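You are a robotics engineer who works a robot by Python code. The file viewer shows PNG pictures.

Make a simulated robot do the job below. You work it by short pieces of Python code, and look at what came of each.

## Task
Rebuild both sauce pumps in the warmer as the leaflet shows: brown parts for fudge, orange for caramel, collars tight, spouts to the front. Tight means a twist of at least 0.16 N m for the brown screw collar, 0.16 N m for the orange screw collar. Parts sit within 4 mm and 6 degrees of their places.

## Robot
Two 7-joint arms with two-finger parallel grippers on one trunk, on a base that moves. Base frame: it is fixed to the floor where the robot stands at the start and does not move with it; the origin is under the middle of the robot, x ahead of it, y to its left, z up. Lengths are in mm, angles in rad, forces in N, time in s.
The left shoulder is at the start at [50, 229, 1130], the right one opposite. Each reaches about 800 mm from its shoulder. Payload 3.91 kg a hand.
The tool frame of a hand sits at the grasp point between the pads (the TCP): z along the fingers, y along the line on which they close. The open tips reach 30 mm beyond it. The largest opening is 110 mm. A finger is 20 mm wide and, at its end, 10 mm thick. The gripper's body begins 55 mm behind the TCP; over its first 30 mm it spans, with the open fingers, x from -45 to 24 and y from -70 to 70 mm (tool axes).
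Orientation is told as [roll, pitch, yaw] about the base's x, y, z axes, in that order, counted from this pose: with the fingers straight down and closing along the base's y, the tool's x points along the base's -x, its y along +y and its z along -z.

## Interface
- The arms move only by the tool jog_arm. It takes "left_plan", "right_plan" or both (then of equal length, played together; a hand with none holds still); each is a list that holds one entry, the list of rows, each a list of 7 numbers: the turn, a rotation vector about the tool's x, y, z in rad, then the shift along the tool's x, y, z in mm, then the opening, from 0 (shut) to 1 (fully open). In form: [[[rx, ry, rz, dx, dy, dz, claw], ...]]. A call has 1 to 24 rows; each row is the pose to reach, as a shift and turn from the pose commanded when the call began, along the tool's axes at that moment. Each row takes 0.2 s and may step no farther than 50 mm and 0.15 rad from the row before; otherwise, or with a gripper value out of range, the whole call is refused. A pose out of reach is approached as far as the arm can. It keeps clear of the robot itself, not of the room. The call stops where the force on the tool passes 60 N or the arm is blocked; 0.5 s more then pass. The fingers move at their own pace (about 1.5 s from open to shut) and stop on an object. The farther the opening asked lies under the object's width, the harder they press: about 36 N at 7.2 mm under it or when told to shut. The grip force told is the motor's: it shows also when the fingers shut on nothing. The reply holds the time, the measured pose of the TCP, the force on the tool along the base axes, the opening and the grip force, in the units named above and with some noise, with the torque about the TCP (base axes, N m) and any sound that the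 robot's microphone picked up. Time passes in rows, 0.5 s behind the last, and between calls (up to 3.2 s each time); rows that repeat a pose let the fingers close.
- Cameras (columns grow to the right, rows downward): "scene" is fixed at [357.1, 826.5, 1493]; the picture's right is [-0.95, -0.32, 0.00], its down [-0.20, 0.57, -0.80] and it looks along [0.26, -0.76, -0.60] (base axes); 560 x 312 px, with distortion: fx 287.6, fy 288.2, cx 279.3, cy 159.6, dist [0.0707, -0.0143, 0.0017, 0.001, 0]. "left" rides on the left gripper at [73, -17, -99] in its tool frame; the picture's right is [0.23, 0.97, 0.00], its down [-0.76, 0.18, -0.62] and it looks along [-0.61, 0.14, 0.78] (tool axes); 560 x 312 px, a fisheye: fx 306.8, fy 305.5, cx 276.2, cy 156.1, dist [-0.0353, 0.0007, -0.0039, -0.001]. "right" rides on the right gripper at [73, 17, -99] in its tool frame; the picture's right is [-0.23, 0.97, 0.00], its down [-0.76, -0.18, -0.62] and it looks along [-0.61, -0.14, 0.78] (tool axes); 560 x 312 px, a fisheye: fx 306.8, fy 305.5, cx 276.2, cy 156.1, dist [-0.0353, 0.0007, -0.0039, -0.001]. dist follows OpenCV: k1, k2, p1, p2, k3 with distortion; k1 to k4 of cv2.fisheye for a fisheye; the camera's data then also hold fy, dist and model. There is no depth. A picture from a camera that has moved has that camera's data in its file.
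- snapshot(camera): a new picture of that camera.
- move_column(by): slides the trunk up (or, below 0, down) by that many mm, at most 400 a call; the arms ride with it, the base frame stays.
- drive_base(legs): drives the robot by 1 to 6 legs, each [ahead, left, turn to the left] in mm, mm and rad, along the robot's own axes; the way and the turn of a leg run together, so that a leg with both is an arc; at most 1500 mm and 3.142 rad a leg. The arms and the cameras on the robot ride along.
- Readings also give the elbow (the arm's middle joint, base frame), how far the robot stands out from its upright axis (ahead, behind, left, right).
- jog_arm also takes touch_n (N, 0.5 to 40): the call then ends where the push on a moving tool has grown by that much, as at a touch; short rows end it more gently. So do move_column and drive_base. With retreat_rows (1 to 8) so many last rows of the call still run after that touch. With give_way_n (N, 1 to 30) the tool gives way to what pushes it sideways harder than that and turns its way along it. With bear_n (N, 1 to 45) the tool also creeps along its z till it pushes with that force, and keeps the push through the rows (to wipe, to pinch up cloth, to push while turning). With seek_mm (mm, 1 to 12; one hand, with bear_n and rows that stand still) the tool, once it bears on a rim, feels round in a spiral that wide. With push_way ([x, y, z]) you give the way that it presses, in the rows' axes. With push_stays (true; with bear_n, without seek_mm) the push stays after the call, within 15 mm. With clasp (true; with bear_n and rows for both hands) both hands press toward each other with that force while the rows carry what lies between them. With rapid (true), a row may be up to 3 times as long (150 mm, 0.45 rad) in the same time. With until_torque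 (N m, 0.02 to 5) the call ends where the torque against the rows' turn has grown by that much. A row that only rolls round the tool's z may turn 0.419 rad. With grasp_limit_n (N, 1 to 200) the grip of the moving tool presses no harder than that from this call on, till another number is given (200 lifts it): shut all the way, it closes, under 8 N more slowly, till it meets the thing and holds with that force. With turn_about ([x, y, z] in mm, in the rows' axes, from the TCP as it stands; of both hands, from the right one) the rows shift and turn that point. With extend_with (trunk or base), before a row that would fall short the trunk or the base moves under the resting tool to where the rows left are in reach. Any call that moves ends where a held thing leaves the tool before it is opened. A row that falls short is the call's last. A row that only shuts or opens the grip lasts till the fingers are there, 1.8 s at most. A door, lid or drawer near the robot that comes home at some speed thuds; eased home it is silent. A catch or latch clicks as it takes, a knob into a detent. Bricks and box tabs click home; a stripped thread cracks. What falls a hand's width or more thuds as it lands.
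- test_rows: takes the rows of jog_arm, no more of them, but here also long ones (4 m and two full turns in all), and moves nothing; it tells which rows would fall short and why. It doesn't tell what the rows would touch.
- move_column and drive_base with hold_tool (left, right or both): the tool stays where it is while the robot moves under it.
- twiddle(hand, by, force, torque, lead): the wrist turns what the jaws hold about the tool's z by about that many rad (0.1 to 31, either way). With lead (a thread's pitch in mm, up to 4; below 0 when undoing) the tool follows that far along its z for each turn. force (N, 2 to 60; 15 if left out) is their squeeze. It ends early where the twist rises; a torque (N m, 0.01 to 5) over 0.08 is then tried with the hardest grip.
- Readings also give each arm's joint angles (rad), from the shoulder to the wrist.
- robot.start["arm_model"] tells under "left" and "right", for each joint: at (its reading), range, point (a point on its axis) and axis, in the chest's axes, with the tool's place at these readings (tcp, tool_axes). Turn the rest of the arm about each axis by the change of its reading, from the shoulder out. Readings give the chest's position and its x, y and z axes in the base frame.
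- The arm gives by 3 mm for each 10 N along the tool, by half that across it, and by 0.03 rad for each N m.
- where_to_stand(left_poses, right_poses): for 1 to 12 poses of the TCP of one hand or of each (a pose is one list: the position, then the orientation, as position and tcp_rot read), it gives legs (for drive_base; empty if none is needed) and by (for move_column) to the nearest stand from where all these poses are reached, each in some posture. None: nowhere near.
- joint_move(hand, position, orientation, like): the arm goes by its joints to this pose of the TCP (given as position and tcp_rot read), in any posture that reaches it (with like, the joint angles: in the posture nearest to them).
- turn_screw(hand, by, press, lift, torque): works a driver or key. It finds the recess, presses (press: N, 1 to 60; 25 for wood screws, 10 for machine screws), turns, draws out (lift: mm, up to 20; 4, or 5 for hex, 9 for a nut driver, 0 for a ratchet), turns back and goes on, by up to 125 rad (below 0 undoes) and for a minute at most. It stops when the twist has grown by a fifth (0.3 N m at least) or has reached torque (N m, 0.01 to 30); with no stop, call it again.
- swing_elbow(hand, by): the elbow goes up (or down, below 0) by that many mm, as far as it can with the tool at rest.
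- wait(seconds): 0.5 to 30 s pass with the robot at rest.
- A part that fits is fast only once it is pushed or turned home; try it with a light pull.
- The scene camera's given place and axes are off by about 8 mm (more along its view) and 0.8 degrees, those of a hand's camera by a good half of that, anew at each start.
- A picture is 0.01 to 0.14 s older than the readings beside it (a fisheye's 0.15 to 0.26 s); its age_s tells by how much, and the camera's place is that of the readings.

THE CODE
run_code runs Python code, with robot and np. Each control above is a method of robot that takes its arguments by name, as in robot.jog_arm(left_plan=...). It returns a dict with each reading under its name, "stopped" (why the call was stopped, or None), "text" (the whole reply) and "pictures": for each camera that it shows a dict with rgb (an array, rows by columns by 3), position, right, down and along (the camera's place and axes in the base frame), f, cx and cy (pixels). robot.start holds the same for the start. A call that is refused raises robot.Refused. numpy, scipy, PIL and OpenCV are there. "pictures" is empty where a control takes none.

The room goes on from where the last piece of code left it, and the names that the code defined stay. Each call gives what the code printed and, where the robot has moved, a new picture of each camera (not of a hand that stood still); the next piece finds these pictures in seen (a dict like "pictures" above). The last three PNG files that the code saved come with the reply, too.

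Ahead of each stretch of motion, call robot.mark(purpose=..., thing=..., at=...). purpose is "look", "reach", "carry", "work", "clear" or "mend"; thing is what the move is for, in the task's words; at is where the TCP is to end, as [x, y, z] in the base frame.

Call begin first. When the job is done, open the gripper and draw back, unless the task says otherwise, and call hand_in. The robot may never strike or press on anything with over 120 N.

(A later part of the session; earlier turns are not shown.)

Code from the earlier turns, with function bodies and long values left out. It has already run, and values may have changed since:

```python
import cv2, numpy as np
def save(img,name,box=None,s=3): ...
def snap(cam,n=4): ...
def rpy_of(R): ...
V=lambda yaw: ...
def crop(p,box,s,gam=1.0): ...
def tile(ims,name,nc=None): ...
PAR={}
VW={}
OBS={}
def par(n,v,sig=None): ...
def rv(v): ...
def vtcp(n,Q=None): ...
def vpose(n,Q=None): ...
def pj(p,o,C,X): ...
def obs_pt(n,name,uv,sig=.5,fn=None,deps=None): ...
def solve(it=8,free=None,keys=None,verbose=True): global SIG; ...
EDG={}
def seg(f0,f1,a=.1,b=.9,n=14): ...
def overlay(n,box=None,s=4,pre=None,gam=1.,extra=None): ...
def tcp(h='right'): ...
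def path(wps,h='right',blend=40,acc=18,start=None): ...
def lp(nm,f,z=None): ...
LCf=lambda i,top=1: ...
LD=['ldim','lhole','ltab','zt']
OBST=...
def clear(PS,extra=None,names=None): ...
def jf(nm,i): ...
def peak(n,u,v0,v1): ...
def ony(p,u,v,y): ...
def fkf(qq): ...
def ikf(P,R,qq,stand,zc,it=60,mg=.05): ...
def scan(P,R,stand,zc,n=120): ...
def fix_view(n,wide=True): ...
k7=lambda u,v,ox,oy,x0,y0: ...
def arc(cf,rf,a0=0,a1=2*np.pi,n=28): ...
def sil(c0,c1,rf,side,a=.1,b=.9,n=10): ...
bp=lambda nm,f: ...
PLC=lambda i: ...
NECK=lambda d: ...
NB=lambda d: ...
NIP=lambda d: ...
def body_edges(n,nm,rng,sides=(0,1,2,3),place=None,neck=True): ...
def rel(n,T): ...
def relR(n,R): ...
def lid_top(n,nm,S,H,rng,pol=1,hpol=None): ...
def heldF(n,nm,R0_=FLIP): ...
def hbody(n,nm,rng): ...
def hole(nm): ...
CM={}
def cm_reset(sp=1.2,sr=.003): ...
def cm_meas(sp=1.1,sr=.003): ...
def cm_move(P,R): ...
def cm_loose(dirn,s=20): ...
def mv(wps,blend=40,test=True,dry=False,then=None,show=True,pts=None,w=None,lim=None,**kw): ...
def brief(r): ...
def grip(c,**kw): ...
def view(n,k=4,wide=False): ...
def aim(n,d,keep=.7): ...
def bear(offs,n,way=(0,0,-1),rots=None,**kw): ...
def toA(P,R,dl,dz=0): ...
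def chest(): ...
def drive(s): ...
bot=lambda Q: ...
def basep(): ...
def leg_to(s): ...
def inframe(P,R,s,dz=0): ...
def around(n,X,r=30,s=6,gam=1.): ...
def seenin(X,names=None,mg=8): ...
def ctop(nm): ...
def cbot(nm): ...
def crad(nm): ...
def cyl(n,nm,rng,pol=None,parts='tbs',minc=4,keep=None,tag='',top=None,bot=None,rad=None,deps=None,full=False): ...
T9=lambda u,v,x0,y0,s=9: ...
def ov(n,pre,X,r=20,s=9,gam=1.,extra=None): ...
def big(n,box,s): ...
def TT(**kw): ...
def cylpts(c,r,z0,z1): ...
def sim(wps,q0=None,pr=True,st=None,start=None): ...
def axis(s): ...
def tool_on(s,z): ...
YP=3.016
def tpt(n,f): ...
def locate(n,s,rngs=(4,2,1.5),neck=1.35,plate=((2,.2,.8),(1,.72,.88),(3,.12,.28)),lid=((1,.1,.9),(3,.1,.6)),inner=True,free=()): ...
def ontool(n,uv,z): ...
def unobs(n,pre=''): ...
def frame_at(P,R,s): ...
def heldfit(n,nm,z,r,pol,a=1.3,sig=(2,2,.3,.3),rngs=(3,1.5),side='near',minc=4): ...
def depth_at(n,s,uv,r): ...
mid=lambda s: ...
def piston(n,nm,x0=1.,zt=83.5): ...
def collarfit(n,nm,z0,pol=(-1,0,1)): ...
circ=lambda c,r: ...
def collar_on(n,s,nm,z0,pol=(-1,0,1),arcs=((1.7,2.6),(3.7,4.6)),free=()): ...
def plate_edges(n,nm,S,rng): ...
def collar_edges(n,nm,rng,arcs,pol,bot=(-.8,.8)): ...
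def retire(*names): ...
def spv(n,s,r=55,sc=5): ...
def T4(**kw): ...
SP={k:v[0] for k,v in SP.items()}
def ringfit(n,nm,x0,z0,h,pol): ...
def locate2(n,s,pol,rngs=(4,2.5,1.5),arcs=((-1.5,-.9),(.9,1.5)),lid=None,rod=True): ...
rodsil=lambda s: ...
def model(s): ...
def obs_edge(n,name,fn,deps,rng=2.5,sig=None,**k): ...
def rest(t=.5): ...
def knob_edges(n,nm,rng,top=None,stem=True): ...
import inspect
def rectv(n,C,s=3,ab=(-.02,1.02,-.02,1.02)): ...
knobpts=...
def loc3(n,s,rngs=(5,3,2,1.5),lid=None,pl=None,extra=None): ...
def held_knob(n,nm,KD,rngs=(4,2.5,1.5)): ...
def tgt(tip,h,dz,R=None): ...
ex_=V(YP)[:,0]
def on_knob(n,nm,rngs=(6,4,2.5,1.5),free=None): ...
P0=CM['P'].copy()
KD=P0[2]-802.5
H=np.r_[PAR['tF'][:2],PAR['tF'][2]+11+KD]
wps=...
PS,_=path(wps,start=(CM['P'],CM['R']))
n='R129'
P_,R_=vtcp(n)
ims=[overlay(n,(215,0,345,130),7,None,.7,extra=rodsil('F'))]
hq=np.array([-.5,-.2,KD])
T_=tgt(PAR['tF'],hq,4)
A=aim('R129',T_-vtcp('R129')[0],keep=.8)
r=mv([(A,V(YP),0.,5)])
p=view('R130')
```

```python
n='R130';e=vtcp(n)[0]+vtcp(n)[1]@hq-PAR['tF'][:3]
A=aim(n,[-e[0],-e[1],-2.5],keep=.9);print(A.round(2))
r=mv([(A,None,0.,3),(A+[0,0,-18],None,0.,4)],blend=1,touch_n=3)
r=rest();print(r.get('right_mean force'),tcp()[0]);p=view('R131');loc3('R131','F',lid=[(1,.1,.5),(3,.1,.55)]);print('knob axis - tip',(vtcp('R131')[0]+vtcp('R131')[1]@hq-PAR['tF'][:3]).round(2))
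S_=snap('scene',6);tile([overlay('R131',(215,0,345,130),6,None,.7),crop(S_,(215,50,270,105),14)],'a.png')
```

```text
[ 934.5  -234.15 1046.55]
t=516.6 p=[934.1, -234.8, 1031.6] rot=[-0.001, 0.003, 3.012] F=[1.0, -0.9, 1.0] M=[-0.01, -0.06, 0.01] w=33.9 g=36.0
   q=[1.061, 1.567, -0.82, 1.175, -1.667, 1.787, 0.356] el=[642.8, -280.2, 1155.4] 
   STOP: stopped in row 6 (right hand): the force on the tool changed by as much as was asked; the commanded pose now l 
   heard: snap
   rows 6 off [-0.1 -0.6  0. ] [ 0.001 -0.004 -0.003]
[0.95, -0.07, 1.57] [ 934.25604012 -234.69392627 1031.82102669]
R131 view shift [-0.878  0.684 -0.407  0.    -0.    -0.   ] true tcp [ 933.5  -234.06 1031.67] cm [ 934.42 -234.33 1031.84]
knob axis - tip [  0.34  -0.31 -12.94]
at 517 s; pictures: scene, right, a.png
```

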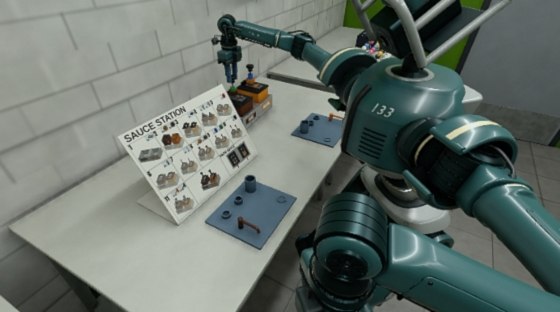

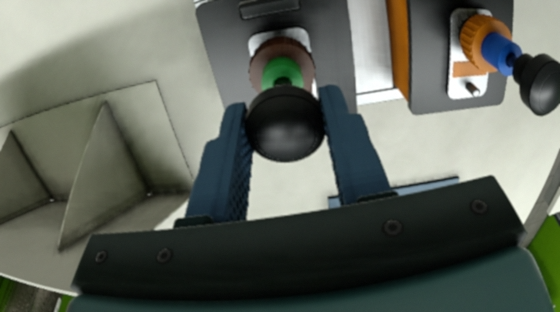

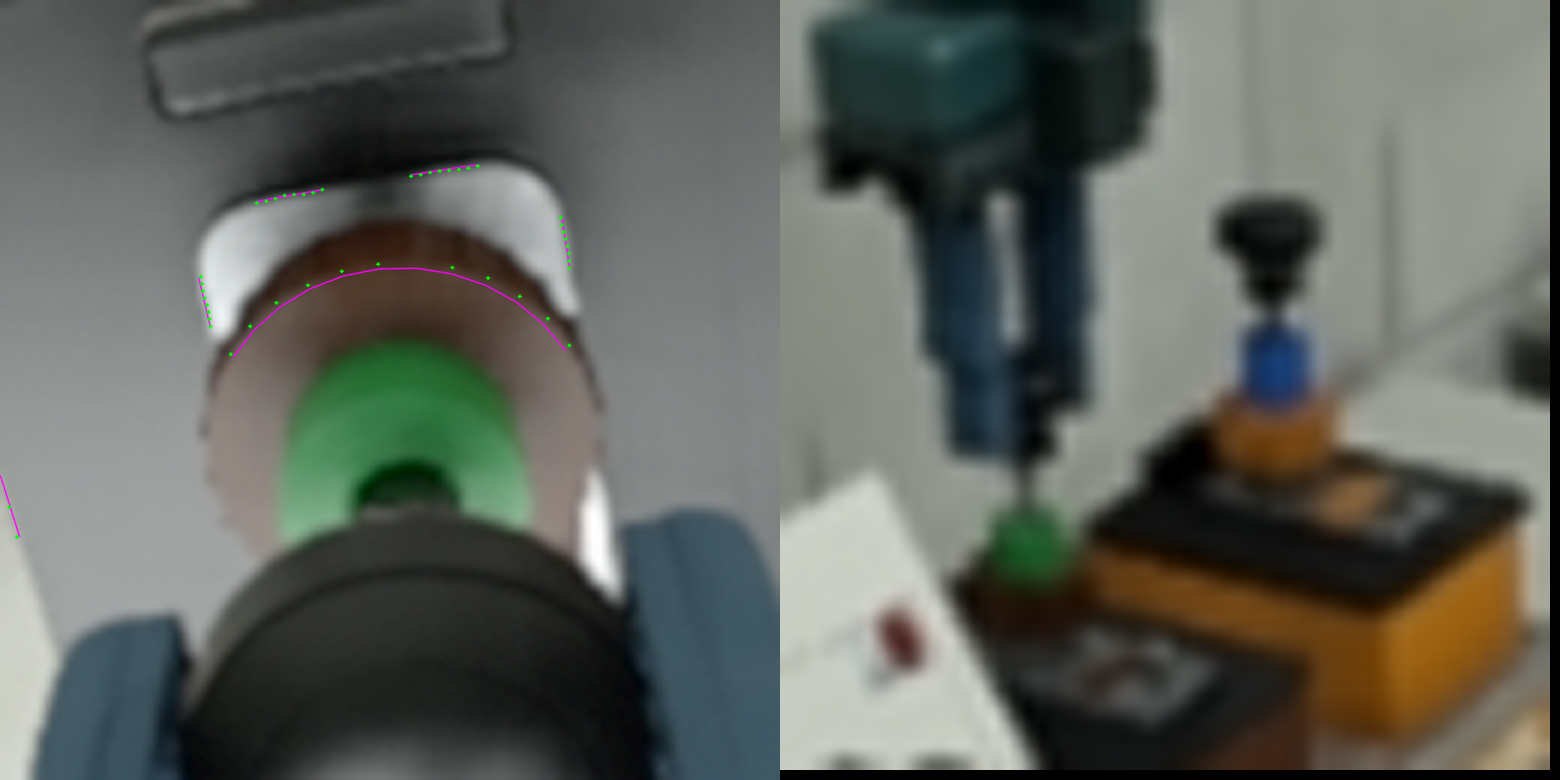

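```python
P0=CM['P'].copy()
robot.mark(purpose='clear',thing='black knob on the fudge pump',at=[float(x) for x in P0-ex_*36+[0,0,14]])
r=grip(.45)
n='R132';p=view(n);loc3(n,'F',lid=[(1,.1,.5),(3,.1,.55)])
par('uF',[933,-234,1017,17.83,9.7],[3,3,3,.1,.4]);on_knob(n,'uF',rngs=(3,2.5,1.5))
S_=snap('scene',6);tile([overlay(n,(225,45,345,175),6,'uF',.7),crop(S_,(215,50,270,105),14)],'a.png')
KZ=PAR['uF'][2]-29
OBST['knobF_on']=np.r_[cylpts(PAR['uF'][:2],9,KZ,KZ+12),cylpts(PAR['uF'][:2],18,KZ+17,KZ+30),cylpts(PAR['uF'][:2],12,KZ+30,KZ+35)]
YS=np.pi-.175;G=np.r_[SP['topF'][:2],854.]
wps=[(P0-ex_*36+[0,0,14],None,.45,25),((810,-185,1028),V(YP),.42),((725,-55,985),None,.38),((662,130,955),None,.32),(G+[0,0,52],V(YS),.28)]
PS,_=path(wps,blend=40,start=(CM['P'],CM['R']));clear(PS);r=mv(wps+[(G,None,.28,12)],dry=True)
```

```text
grip w 49.5 g 0.1 F [0.8, -0.5, -0.7] 
R132 view shift [-0.232  0.834 -0.597  0.    -0.    -0.   ] true tcp [ 933.11 -232.85 1030.83] cm [ 934.42 -234.33 1031.84]
uF [ 932.45 -233.46 1017.23   17.8    10.41] [0.43 0.14 0.66 0.1  0.28]
19 {'leaf': (56, 6), 'jarF': (93, 3), 'jarC': (111, 0), 'warmer': (134, 4), 'lidF': (78, 0), 'lidC': (104, 0), 'pumpF': (36, 0), 'tubeF': (47, 13), 'tubeC': (196, 6), 'spoutF': (32, 18), 'spoutC': (348, 5), 'pumpC': (105, 0), 'rodF': (20, 0), 'rodC': (108, 0), 'knobC_on': (93, 0), 'knobF_on': (7, 0)}
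23 rows (each 1): every row is in reach
at 518 s; pictures: scene, right, a.png
```

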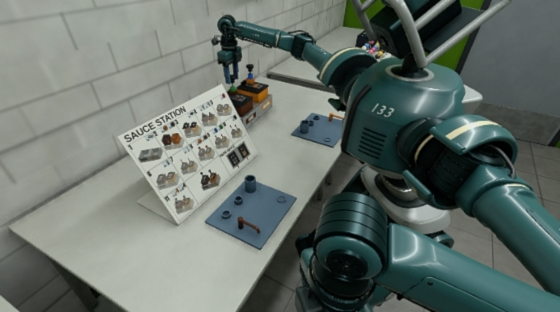

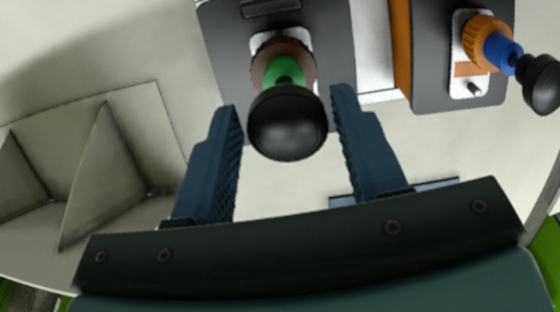

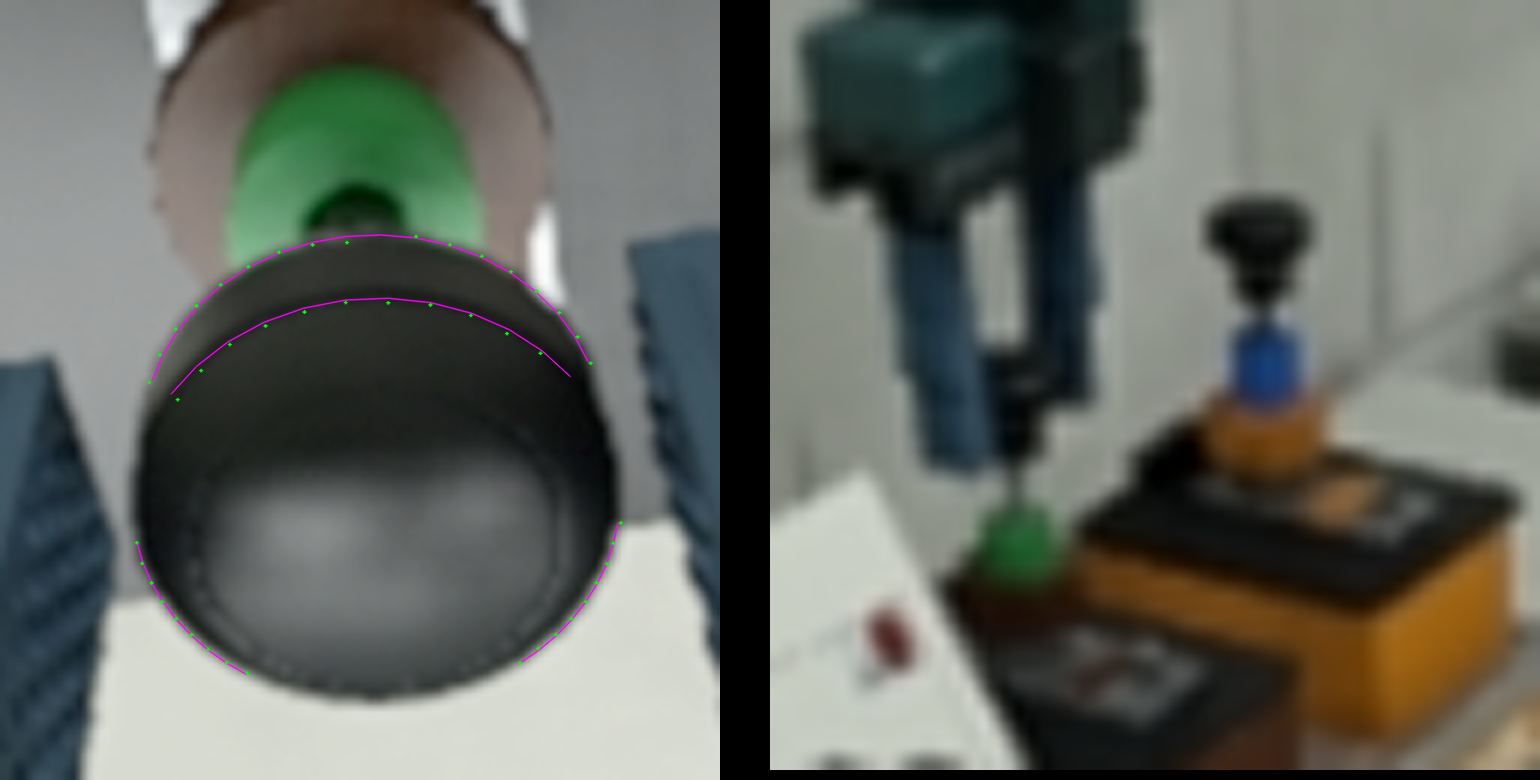

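```python
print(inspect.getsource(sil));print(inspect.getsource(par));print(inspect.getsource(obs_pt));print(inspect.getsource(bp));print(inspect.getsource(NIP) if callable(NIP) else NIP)
def tube_sil(Af,Bf,rf,side,t0,t1,N=8):
    def f(Q,o):
        A,B=Af(Q),Bf(Q);u=(B-A)/np.linalg.norm(B-A);w=(o-A)-((o-A)@u)*u;D=np.linalg.norm(w);w/=D;v=np.cross(u,w);r=rf(Q);c=r/D
        X=A+np.linspace(t0,t1,N)[:,None]*(B-A)+r*(c*w+side*np.sqrt(1-c*c)*v)
        return X
    return f
ims=[]
for n_,s_ in (('R127','F'),('R128','F'),('R120','C'),('R121','C')):
    o_,C_=vpose(n_);u=pj(VW[n_]['p'],o_,C_,np.array([SP['top'+s_]]))[0];x0=int(np.clip(u[0]-50,0,460));y0=int(np.clip(u[1]-65,0,172))
    ims.append(crop(VW[n_]['p'],(x0,y0,x0+100,y0+140),4.8,.7));print(n_,x0,y0)
tile(ims,'a.png',4)
```

```text
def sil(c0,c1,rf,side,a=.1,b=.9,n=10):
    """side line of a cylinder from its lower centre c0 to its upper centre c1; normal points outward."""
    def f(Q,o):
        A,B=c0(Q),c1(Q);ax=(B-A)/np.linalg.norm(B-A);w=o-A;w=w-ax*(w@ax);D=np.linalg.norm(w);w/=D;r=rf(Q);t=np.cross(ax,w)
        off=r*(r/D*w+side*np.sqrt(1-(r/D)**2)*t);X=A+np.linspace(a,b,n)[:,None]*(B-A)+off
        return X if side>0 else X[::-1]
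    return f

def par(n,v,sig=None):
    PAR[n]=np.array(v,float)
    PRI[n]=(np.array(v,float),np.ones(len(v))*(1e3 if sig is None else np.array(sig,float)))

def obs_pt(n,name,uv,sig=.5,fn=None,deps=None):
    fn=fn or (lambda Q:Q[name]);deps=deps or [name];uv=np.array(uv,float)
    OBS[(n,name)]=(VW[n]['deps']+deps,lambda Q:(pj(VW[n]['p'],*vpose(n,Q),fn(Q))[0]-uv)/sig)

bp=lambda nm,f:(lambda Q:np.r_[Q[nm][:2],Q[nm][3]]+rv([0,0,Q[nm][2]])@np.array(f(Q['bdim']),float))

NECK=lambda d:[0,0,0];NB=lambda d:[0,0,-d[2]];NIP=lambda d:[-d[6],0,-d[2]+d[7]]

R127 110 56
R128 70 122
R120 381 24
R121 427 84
at 518 s; pictures: a.png
```

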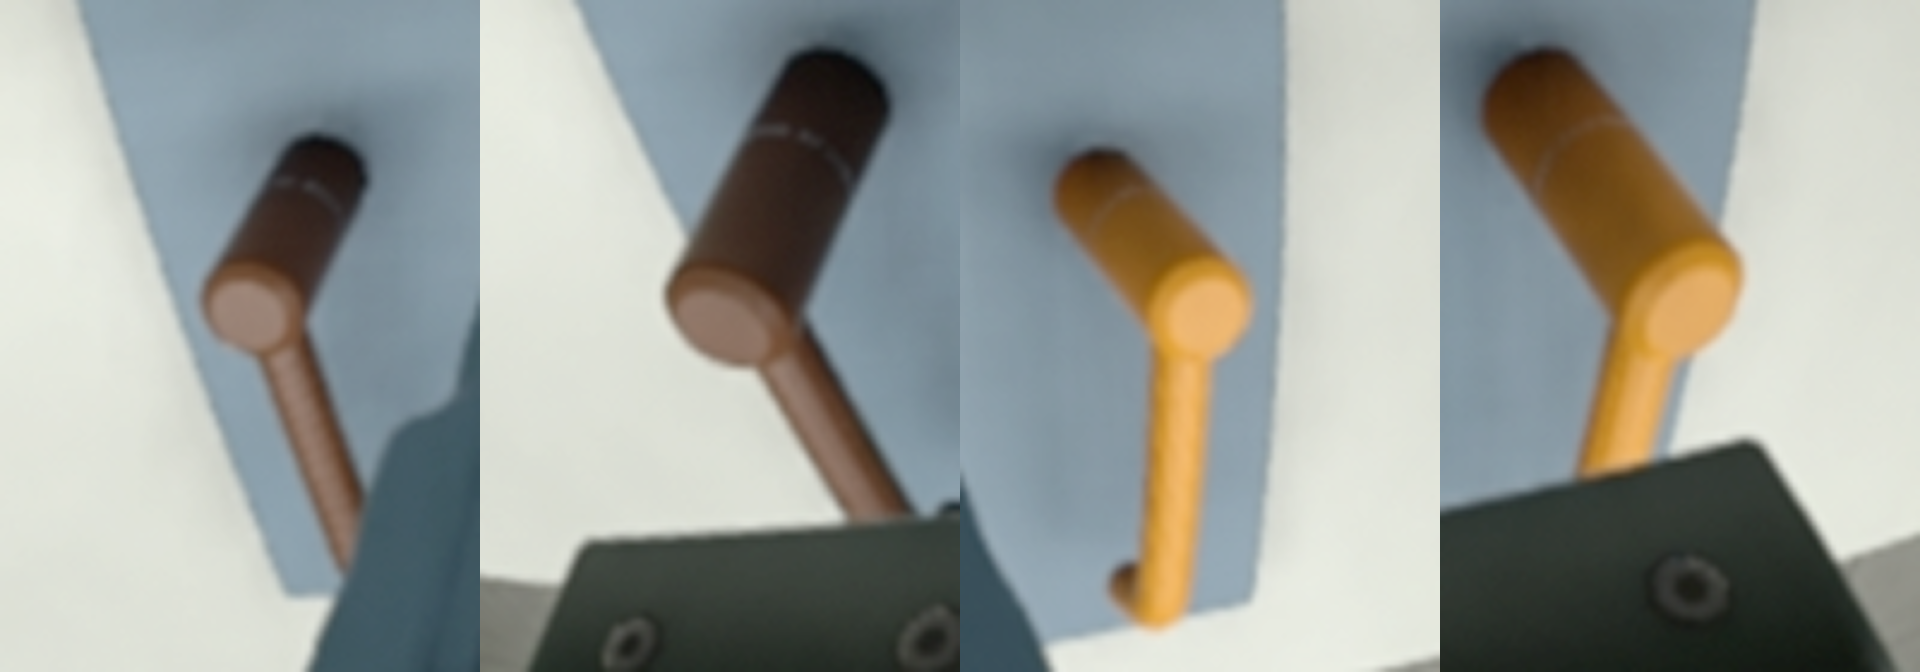

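```python
robot.mark(purpose='reach',thing='brown spout',at=[float(x) for x in G])
r=mv(wps,lim=5)
rest();p=view('R133');save(p['rgb'],'a.png',s=3);print(tcp()[0],rpy_of(tcp()[1]))
```

```text
t=521.9 p=[641.1, 337.7, 906.2] rot=[-0.001, -0.001, 2.965] F=[-0.1, 0.0, -0.1] M=[0.01, -0.01, 0.03] w=30.4 g=0.1
   q=[1.22, 0.36, -1.33, 1.709, -1.881, 1.719, 2.093] el=[725.3, 49.1, 1058.4]
   rows 19 off [-0.   1.2 -0. ] [ 0.001  0.002 -0.002]
[641.25392511 336.474638   906.02781156] [-1.01723466e-03 -2.96152180e-03  2.96526745e+00]
at 522 s; pictures: scene, right, a.png
```

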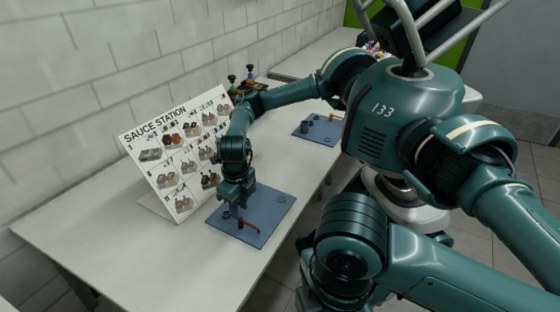

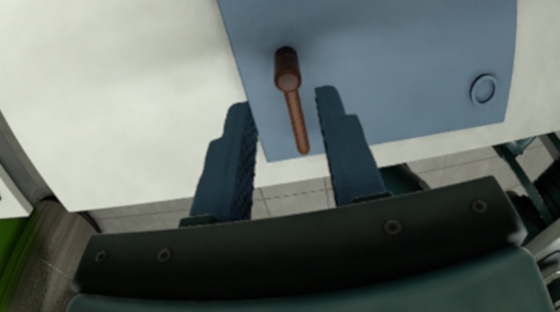

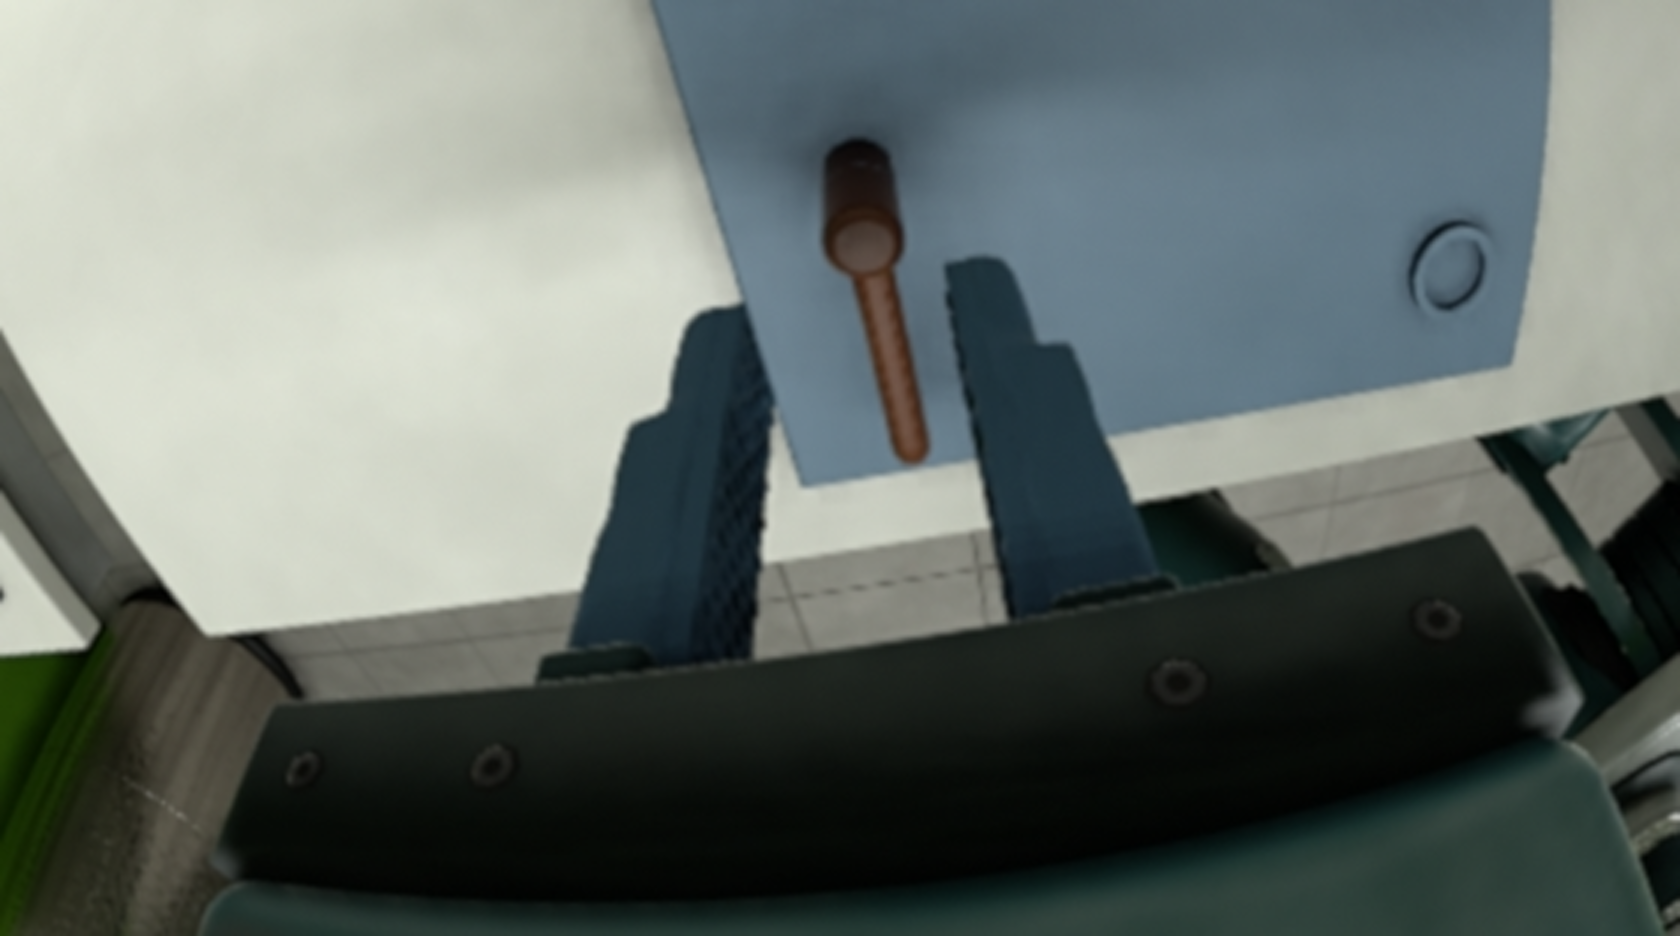

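```python
par('sdim',[7.4,42,5.2,34,32,57,4],[.6,2,.7,3,3,2,.5])
def spf(nm,n=None):
    """pose of a spout: in the room, or (n given) in the tool frame of view n."""
    def T(Q):
        s=Q[nm];R=rv([0,0,s[3]])@rv([s[5],s[4],0])
        if n is None: return s[:3],R
        P,Rt=vtcp(n,Q);return P+Rt@s[:3],Rt@np.diag([1,-1,-1.])@R
    return T
def spt(T,f): return lambda Q:(lambda P,R:P+R@np.array(f(Q['sdim']),float))(*T(Q))
def sp_arc(T,zf,rf,a0,a1,N):
    def f(Q,o):
        P,R=T(Q);d=Q['sdim'];c=P+R@[0,0,zf(d)];w=R.T@(o-c);a=np.arctan2(w[1],w[0])+np.linspace(a0,a1,N)
        return c+rf(d)*np.stack([np.cos(a),np.sin(a),0*a],1)@R.T
    return f
def spout_edges(n,nm,rng,pol,held=False,post=(.05,.9),arm=(.25,.9),bot=True,top=True,flat=True,sides=(1,-1)):
    T=spf(nm,n if held else None);D=[nm,'sdim'];r=lambda Q:Q['sdim'][0];ra=lambda Q:Q['sdim'][6]
    for sd in sides:
        if post: obs_edge(n,nm+'s%d'%sd,sil(spt(T,lambda d:[0,0,0]),spt(T,lambda d:[0,0,d[1]]),r,sd,*post),D,rng,pol=pol,minc=3,wt=5)
        if arm: obs_edge(n,nm+'a%d'%sd,sil(spt(T,lambda d:[0,0,d[3]]),spt(T,lambda d:[-d[5],0,d[4]]),ra,sd,*arm),D,rng,pol=pol,minc=3,wt=5)
    if bot: obs_edge(n,nm+'b',sp_arc(T,lambda d:.3,lambda d:d[0]-.2,-1.1,1.1,9),D,rng,pol=pol,minc=3,wt=4)
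    if flat: obs_edge(n,nm+'f',sp_arc(T,lambda d:d[1],lambda d:d[2],-3.,3.,14),D,min(rng,2),pol=-1,minc=2,wt=6)
par('wF',[641.8,334.8,802.5,-.175,0,0],[4,4,.7,.1,.05,.05]);par('wC',[513.6,-383.7,802.5,-.168,0,0],[4,4,.7,.1,.05,.05])
BRP=(-.1,.6,1);ORP=(-.7,.1,1)
for rng in (4,3,2,1.5):
    spout_edges('R127','wF',rng,BRP,arm=(.25,.7));spout_edges('R128','wF',rng,BRP,arm=(.25,.6));spout_edges('R133','wF',rng,BRP)
    spout_edges('R120','wC',rng,ORP);spout_edges('R121','wC',rng,ORP,arm=(.25,.5))
    solve(free=['wF','wC','sdim','v_R127','v_R128','v_R121'],verbose=False,keys=lambda k:k[0] in('R127','R128','R133','R120','R121') and k[1][0]=='w')
for k_ in ('wF','wC','sdim','v_R127','v_R128','v_R121'): print(k_,PAR[k_].round(3),SIG[k_].round(3))
tile([overlay(n_,None,5,'w',.7) for n_ in ('R127','R128','R133','R120','R121')],'a.png',5)
```

```text
wF [ 6.42731e+02  3.33865e+02  8.03521e+02 -1.81000e-01 -3.60000e-02
  2.00000e-03] [0.218 0.137 0.508 0.003 0.006 0.004]
wC [ 5.13309e+02 -3.85132e+02  8.03143e+02 -1.79000e-01 -3.20000e-02
 -1.00000e-03] [0.323 0.197 0.568 0.006 0.008 0.006]
sdim [ 7.74  40.571  5.553 33.263 33.27  56.993  4.25 ] [0.039 0.331 0.054 0.348 0.557 2.    0.035]
v_R127 [-0.471 -0.454  0.096 -0.     0.     0.   ] [0.221 0.283 0.403 0.001 0.001 0.001]
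v_R128 [-0.091 -1.147 -0.506 -0.    -0.     0.   ] [0.229 0.321 0.377 0.001 0.001 0.001]
v_R121 [-0.495  0.552 -0.227  0.     0.    -0.   ] [0.298 0.187 0.36  0.001 0.001 0.001]
at 522 s; pictures: a.png
```

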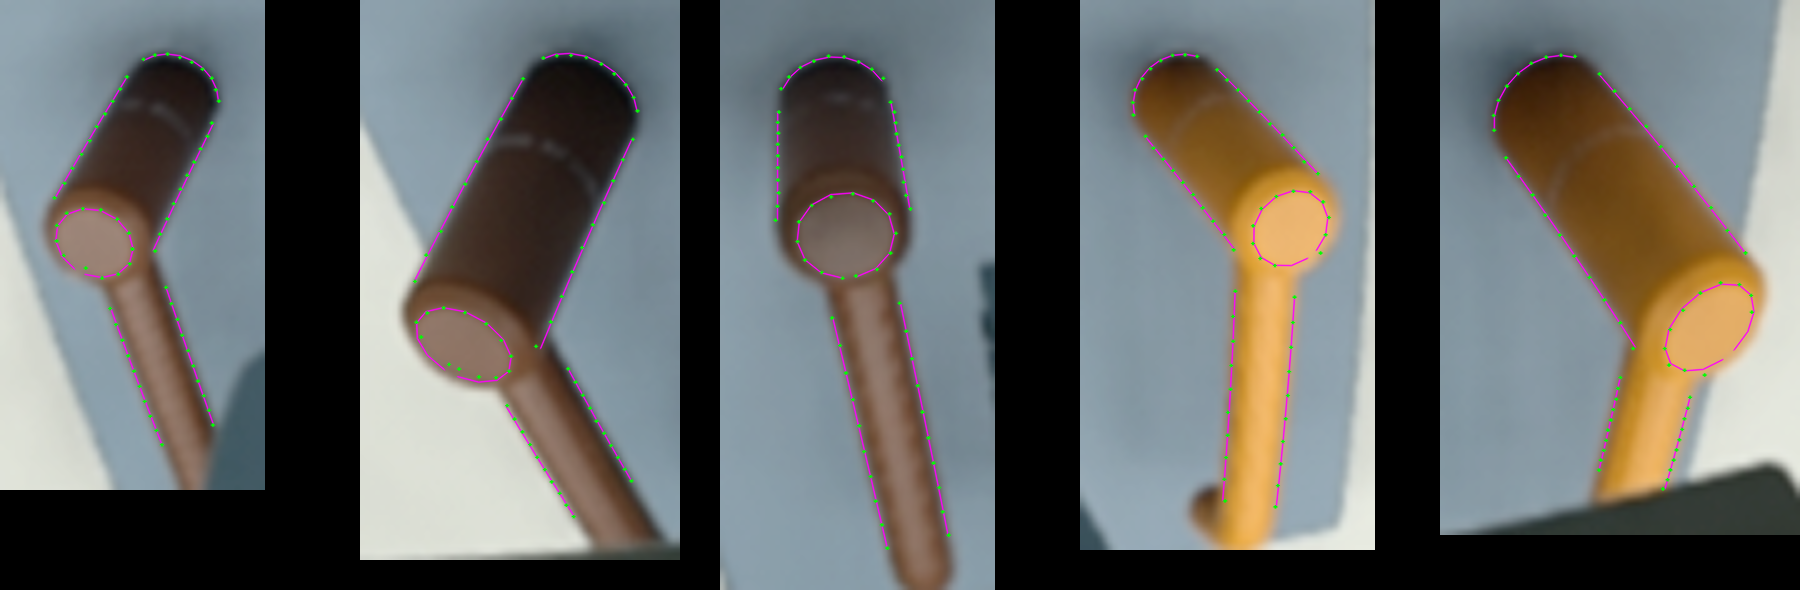

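```python
Ps_,Rs_=spf('wF')(PAR);Rg=Rs_@np.diag([1,-1,-1.]);SD=51.
G=Ps_+Rs_@[0,0,SD];print(G.round(2),np.round(rpy_of(Rg),3),vtcp('R133')[0].round(2),CM['P'].round(2))
A=aim('R133',G-vtcp('R133')[0],keep=.4);print(A.round(2))
OBST.pop('spoutF')
wps=[(A+Rs_@[0,0,24],Rg,.28,20),(A,None,.28,12)]
r=mv(wps,blend=10,then=0.,lim=8)
p=view('R134');save(p['rgb'],'a.png',s=3)
```

```text
[640.93 334.08 854.49] [-2.000e-03  3.600e-02  2.961e+00] [641.36 336.43 905.97] [641.45 335.7  906.07]
[640.96 333.79 854.53]
t=524.5 p=[640.8, 334.2, 854.6] rot=[-0.004, 0.035, 2.966] F=[1.4, -0.4, -0.6] M=[0.0, 0.0, -0.01] w=14.5 g=35.8
   q=[1.152, 0.356, -1.405, 1.686, -1.991, 1.641, 2.091] el=[718.4, 48.0, 1037.1]
   rows 6 off [-0.3 -0.   0.6] [ 0.001 -0.     0.005]
at 525 s; pictures: scene, right, a.png
```

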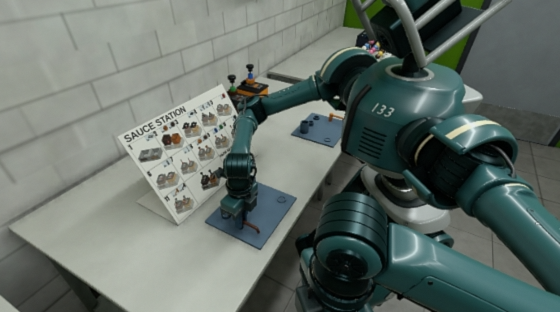

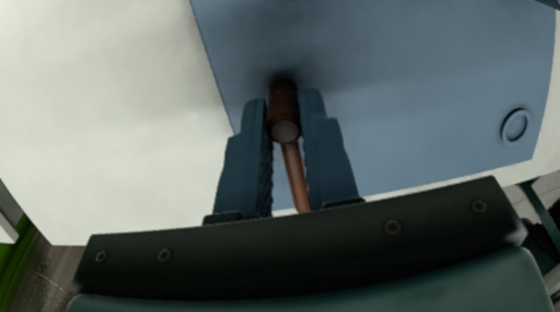

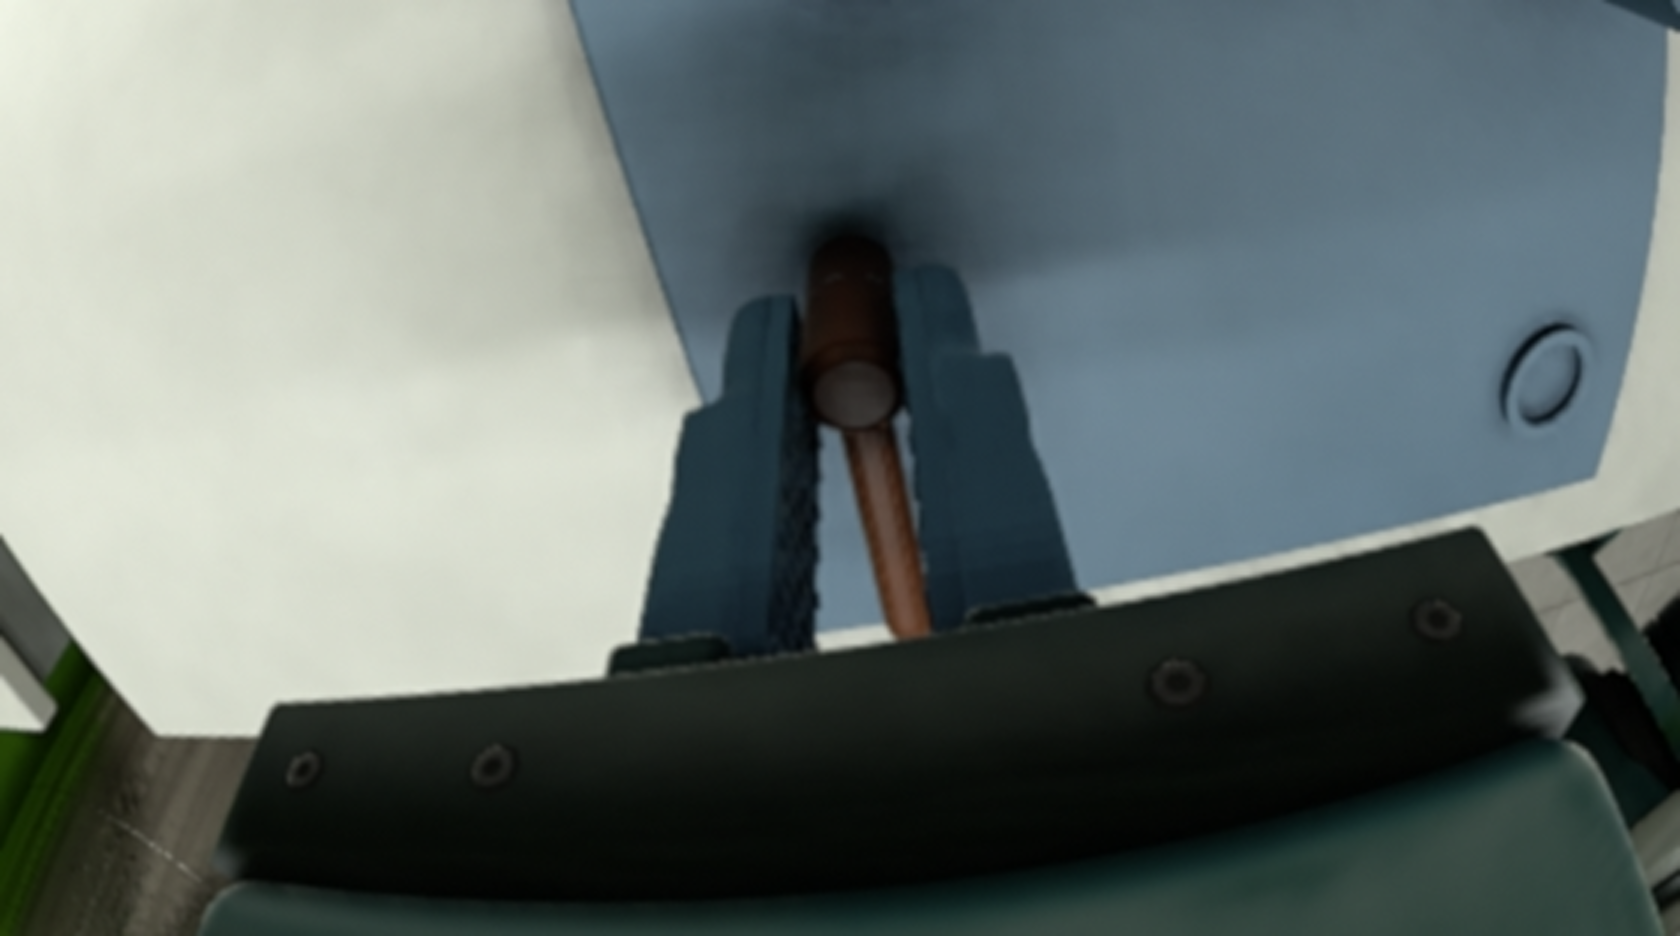

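```python
sppts=np.array([[7.7*np.cos(t),7.7*np.sin(t),z] for z in np.linspace(10,SD,8) for t in np.linspace(0,2*np.pi,10,endpoint=False)]+[[-x,y,SD-33+dz] for x in np.linspace(8,62,10) for y,dz in((4,0),(-4,0),(0,4),(0,-4))]+[[-60+dx,dy,SD-33+z] for z in (6,12,19) for dx,dy in((4,0),(-5,0),(0,4),(0,-4))])
NF=bp('pF',NIP)(PAR);NC=bp('pC',NIP)(PAR);print(NF.round(2),NC.round(2))
YF_=np.pi-.148;RF_=V(YF_);exF=RF_[:,0]
P0=CM['P'].copy();H=NF+[0,0,SD+11]-exF*17
wps=[(P0+[0,0,24],None,0.,10),(P0+[0,0,70],None,0.,30),((662,130,972),RF_,0.),((730,-70,1020),None,0.),((800,-200,1030),None,0.),(H-exF*35+[0,0,8],None,0.),(H,None,0.,20)]
PS,_=path(wps,start=(CM['P'],CM['R']));clear([(a,b,.13) for a,b,c in PS],sppts)
r=mv(wps,dry=True)
Tt=[(NF+[0,0,SD+dz],RF_,c) for dz,c in((3,.13),(-14,.13),(-14,.28))]
for t_ in Tt: clear([t_],None,names=['knobF_on','pumpF','lidF','knobC_on'])
```

```text
[ 889.34 -225.17  939.79] [ 870.91 -375.47  939.25]
22 {'leaf': (71, 13), 'jarF': (38, 21), 'jarC': (100, 21), 'warmer': (84, 21), 'lidF': (30, 21), 'lidC': (95, 21), 'pumpF': (35, 21), 'tubeF': (51, 7), 'tubeC': (184, 16), 'spoutC': (325, 16), 'pumpC': (108, 21), 'rodF': (48, 21), 'rodC': (98, 21), 'knobC_on': (79, 21), 'knobF_on': (33, 21)}
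22 rows (each 1): every row is in reach
1 {'lidF': (43, 0), 'pumpF': (17, 0), 'knobC_on': (70, 0), 'knobF_on': (16, 0)}
1 {'lidF': (26, 0), 'pumpF': (16, 0), 'knobC_on': (64, 0), 'knobF_on': (11, 0)}
1 {'lidF': (26, 0), 'pumpF': (19, 0), 'knobC_on': (64, 0), 'knobF_on': (11, 0)}
at 525 s; pictures: scene
```

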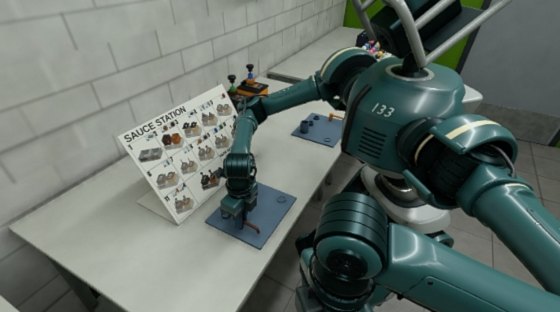

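```python
robot.mark(purpose='carry',thing='brown spout',at=[float(x) for x in NF+[0,0,SD-13.5]])
r=mv(wps,lim=6,pts=sppts,w=14.5)
r=rest();print(r.get('right_mean force'));p=view('R135');save(p['rgb'],'a.png',s=3);print(tcp()[0],rpy_of(tcp()[1]))
```

```text
t=529.2 p=[873.1, -223.4, 1001.7] rot=[0.0, 0.001, 2.993] F=[-0.7, 0.1, -0.5] M=[-0.01, 0.01, -0.01] w=14.5 g=35.7
   q=[1.178, 1.803, -1.148, 1.536, -1.484, 1.614, 0.532] el=[587.2, -316.9, 1176.9]
   rows 22 off [ 0.2 -0.5 -0.1] [-0. -0. -0.]
[0.27, -0.17, -0.02]
[ 872.86015986 -222.84333164 1001.61789682] [-3.83918436e-05  5.91014091e-04  2.99224856e+00]
at 530 s; pictures: scene, right, a.png
```

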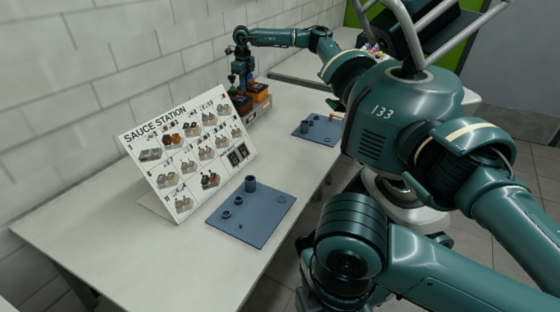

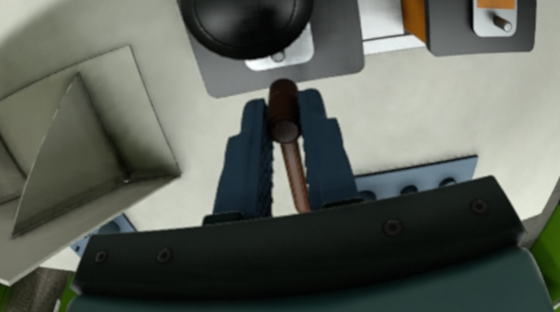

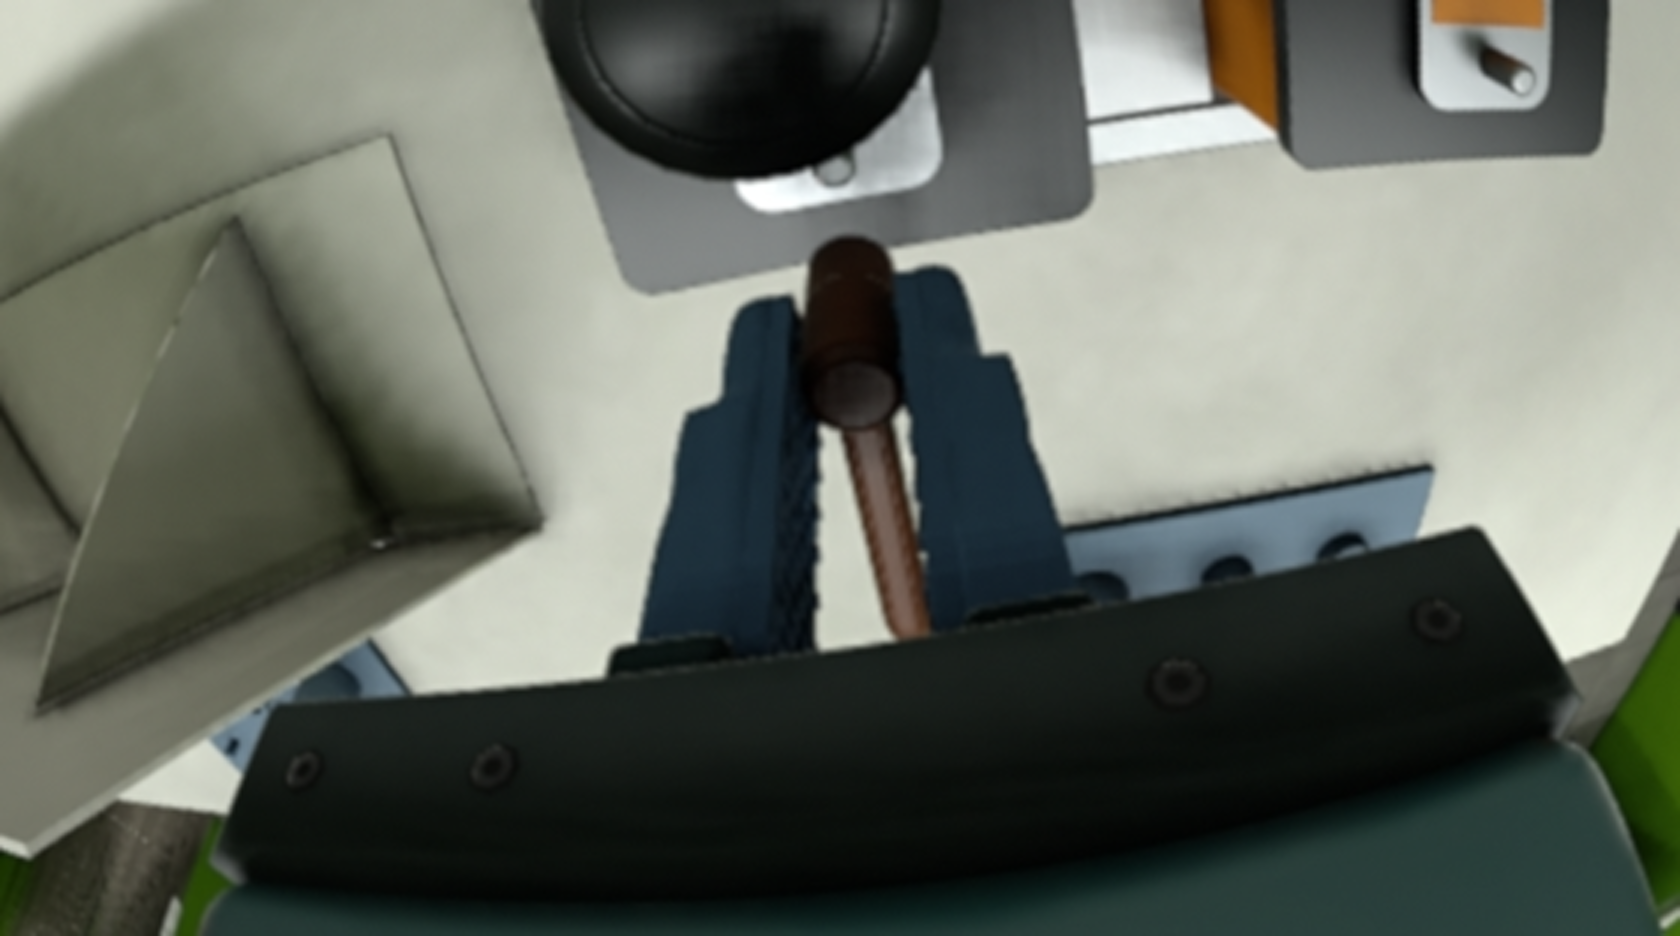

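```python
n='R135'
def loc_front(n,s,rngs=(4,3,2,1.5),plate=True,lid=None):
    for rng in rngs:
        if plate: plate_edges(n,'p'+s,[(0,.2,.8),(1,.1,.25)],rng)
        L=lid or [(0,.08,.35,'a'),(0,.62,.92,'b'),(1,.08,.45,''),(3,.6,.92,'')]
        for i,a,b,t in L: obs_edge(n,'l%ss%d%s'%(s,i,t),seg(lp('l'+s,LCf(i)),lp('l'+s,LCf((i+1)%4)),a,b),['l'+s]+LD,rng,pol=1)
        solve(free=['v_'+n],verbose=False)
    print(n,'view shift',PAR['v_'+n].round(3),'true tcp',vtcp(n)[0].round(2),'cm',CM['P'].round(2))
o_,C_=vpose(n)
for i in range(4): print(i,lp('lF',LCf(i))(PAR).round(),bp('pF',PLC(i))(PAR).round())
loc_front(n,'F')
par('hwF',[0,0,SD,0,0,0],[2,.5,1,.1,.03,.01])
for rng in (3,2,1.5):
    spout_edges(n,'hwF',rng,1,held=True,post=(.03,.3),arm=(.3,.85),sides=(1,-1))
    solve(free=['hwF'],verbose=False)
print(PAR['hwF'].round(3),SIG['hwF'].round(3))
ring=lambda c,r:[np.array(c)+[r*np.cos(t),r*np.sin(t),0] for t in np.linspace(0,6.3,24)]
tile([overlay(n,(175,0,375,110),6,None,.7,extra=[ring(NF,3.5)]),overlay(n,(255,70,325,220),6,'hw',.5)],'a.png')
```

```text
0 [ 870. -169.  920.] [ 881. -202.  926.]
1 [ 853. -272.  920.] [ 874. -244.  926.]
2 [ 976. -292.  920.] [ 951. -257.  926.]
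3 [ 993. -190.  920.] [ 959. -216.  926.]
R135 view shift [-1.078  0.33  -0.105 -0.     0.    -0.   ] true tcp [ 871.67 -222.38 1001.41] cm [ 872.58 -222.74 1001.74]
[ 4.3400e-01 -4.1500e-01  5.1903e+01 -2.6000e-02  6.0000e-03  1.0000e-03] [0.286 0.101 0.628 0.003 0.006 0.003]
at 530 s; pictures: none, as the robot has not moved
```

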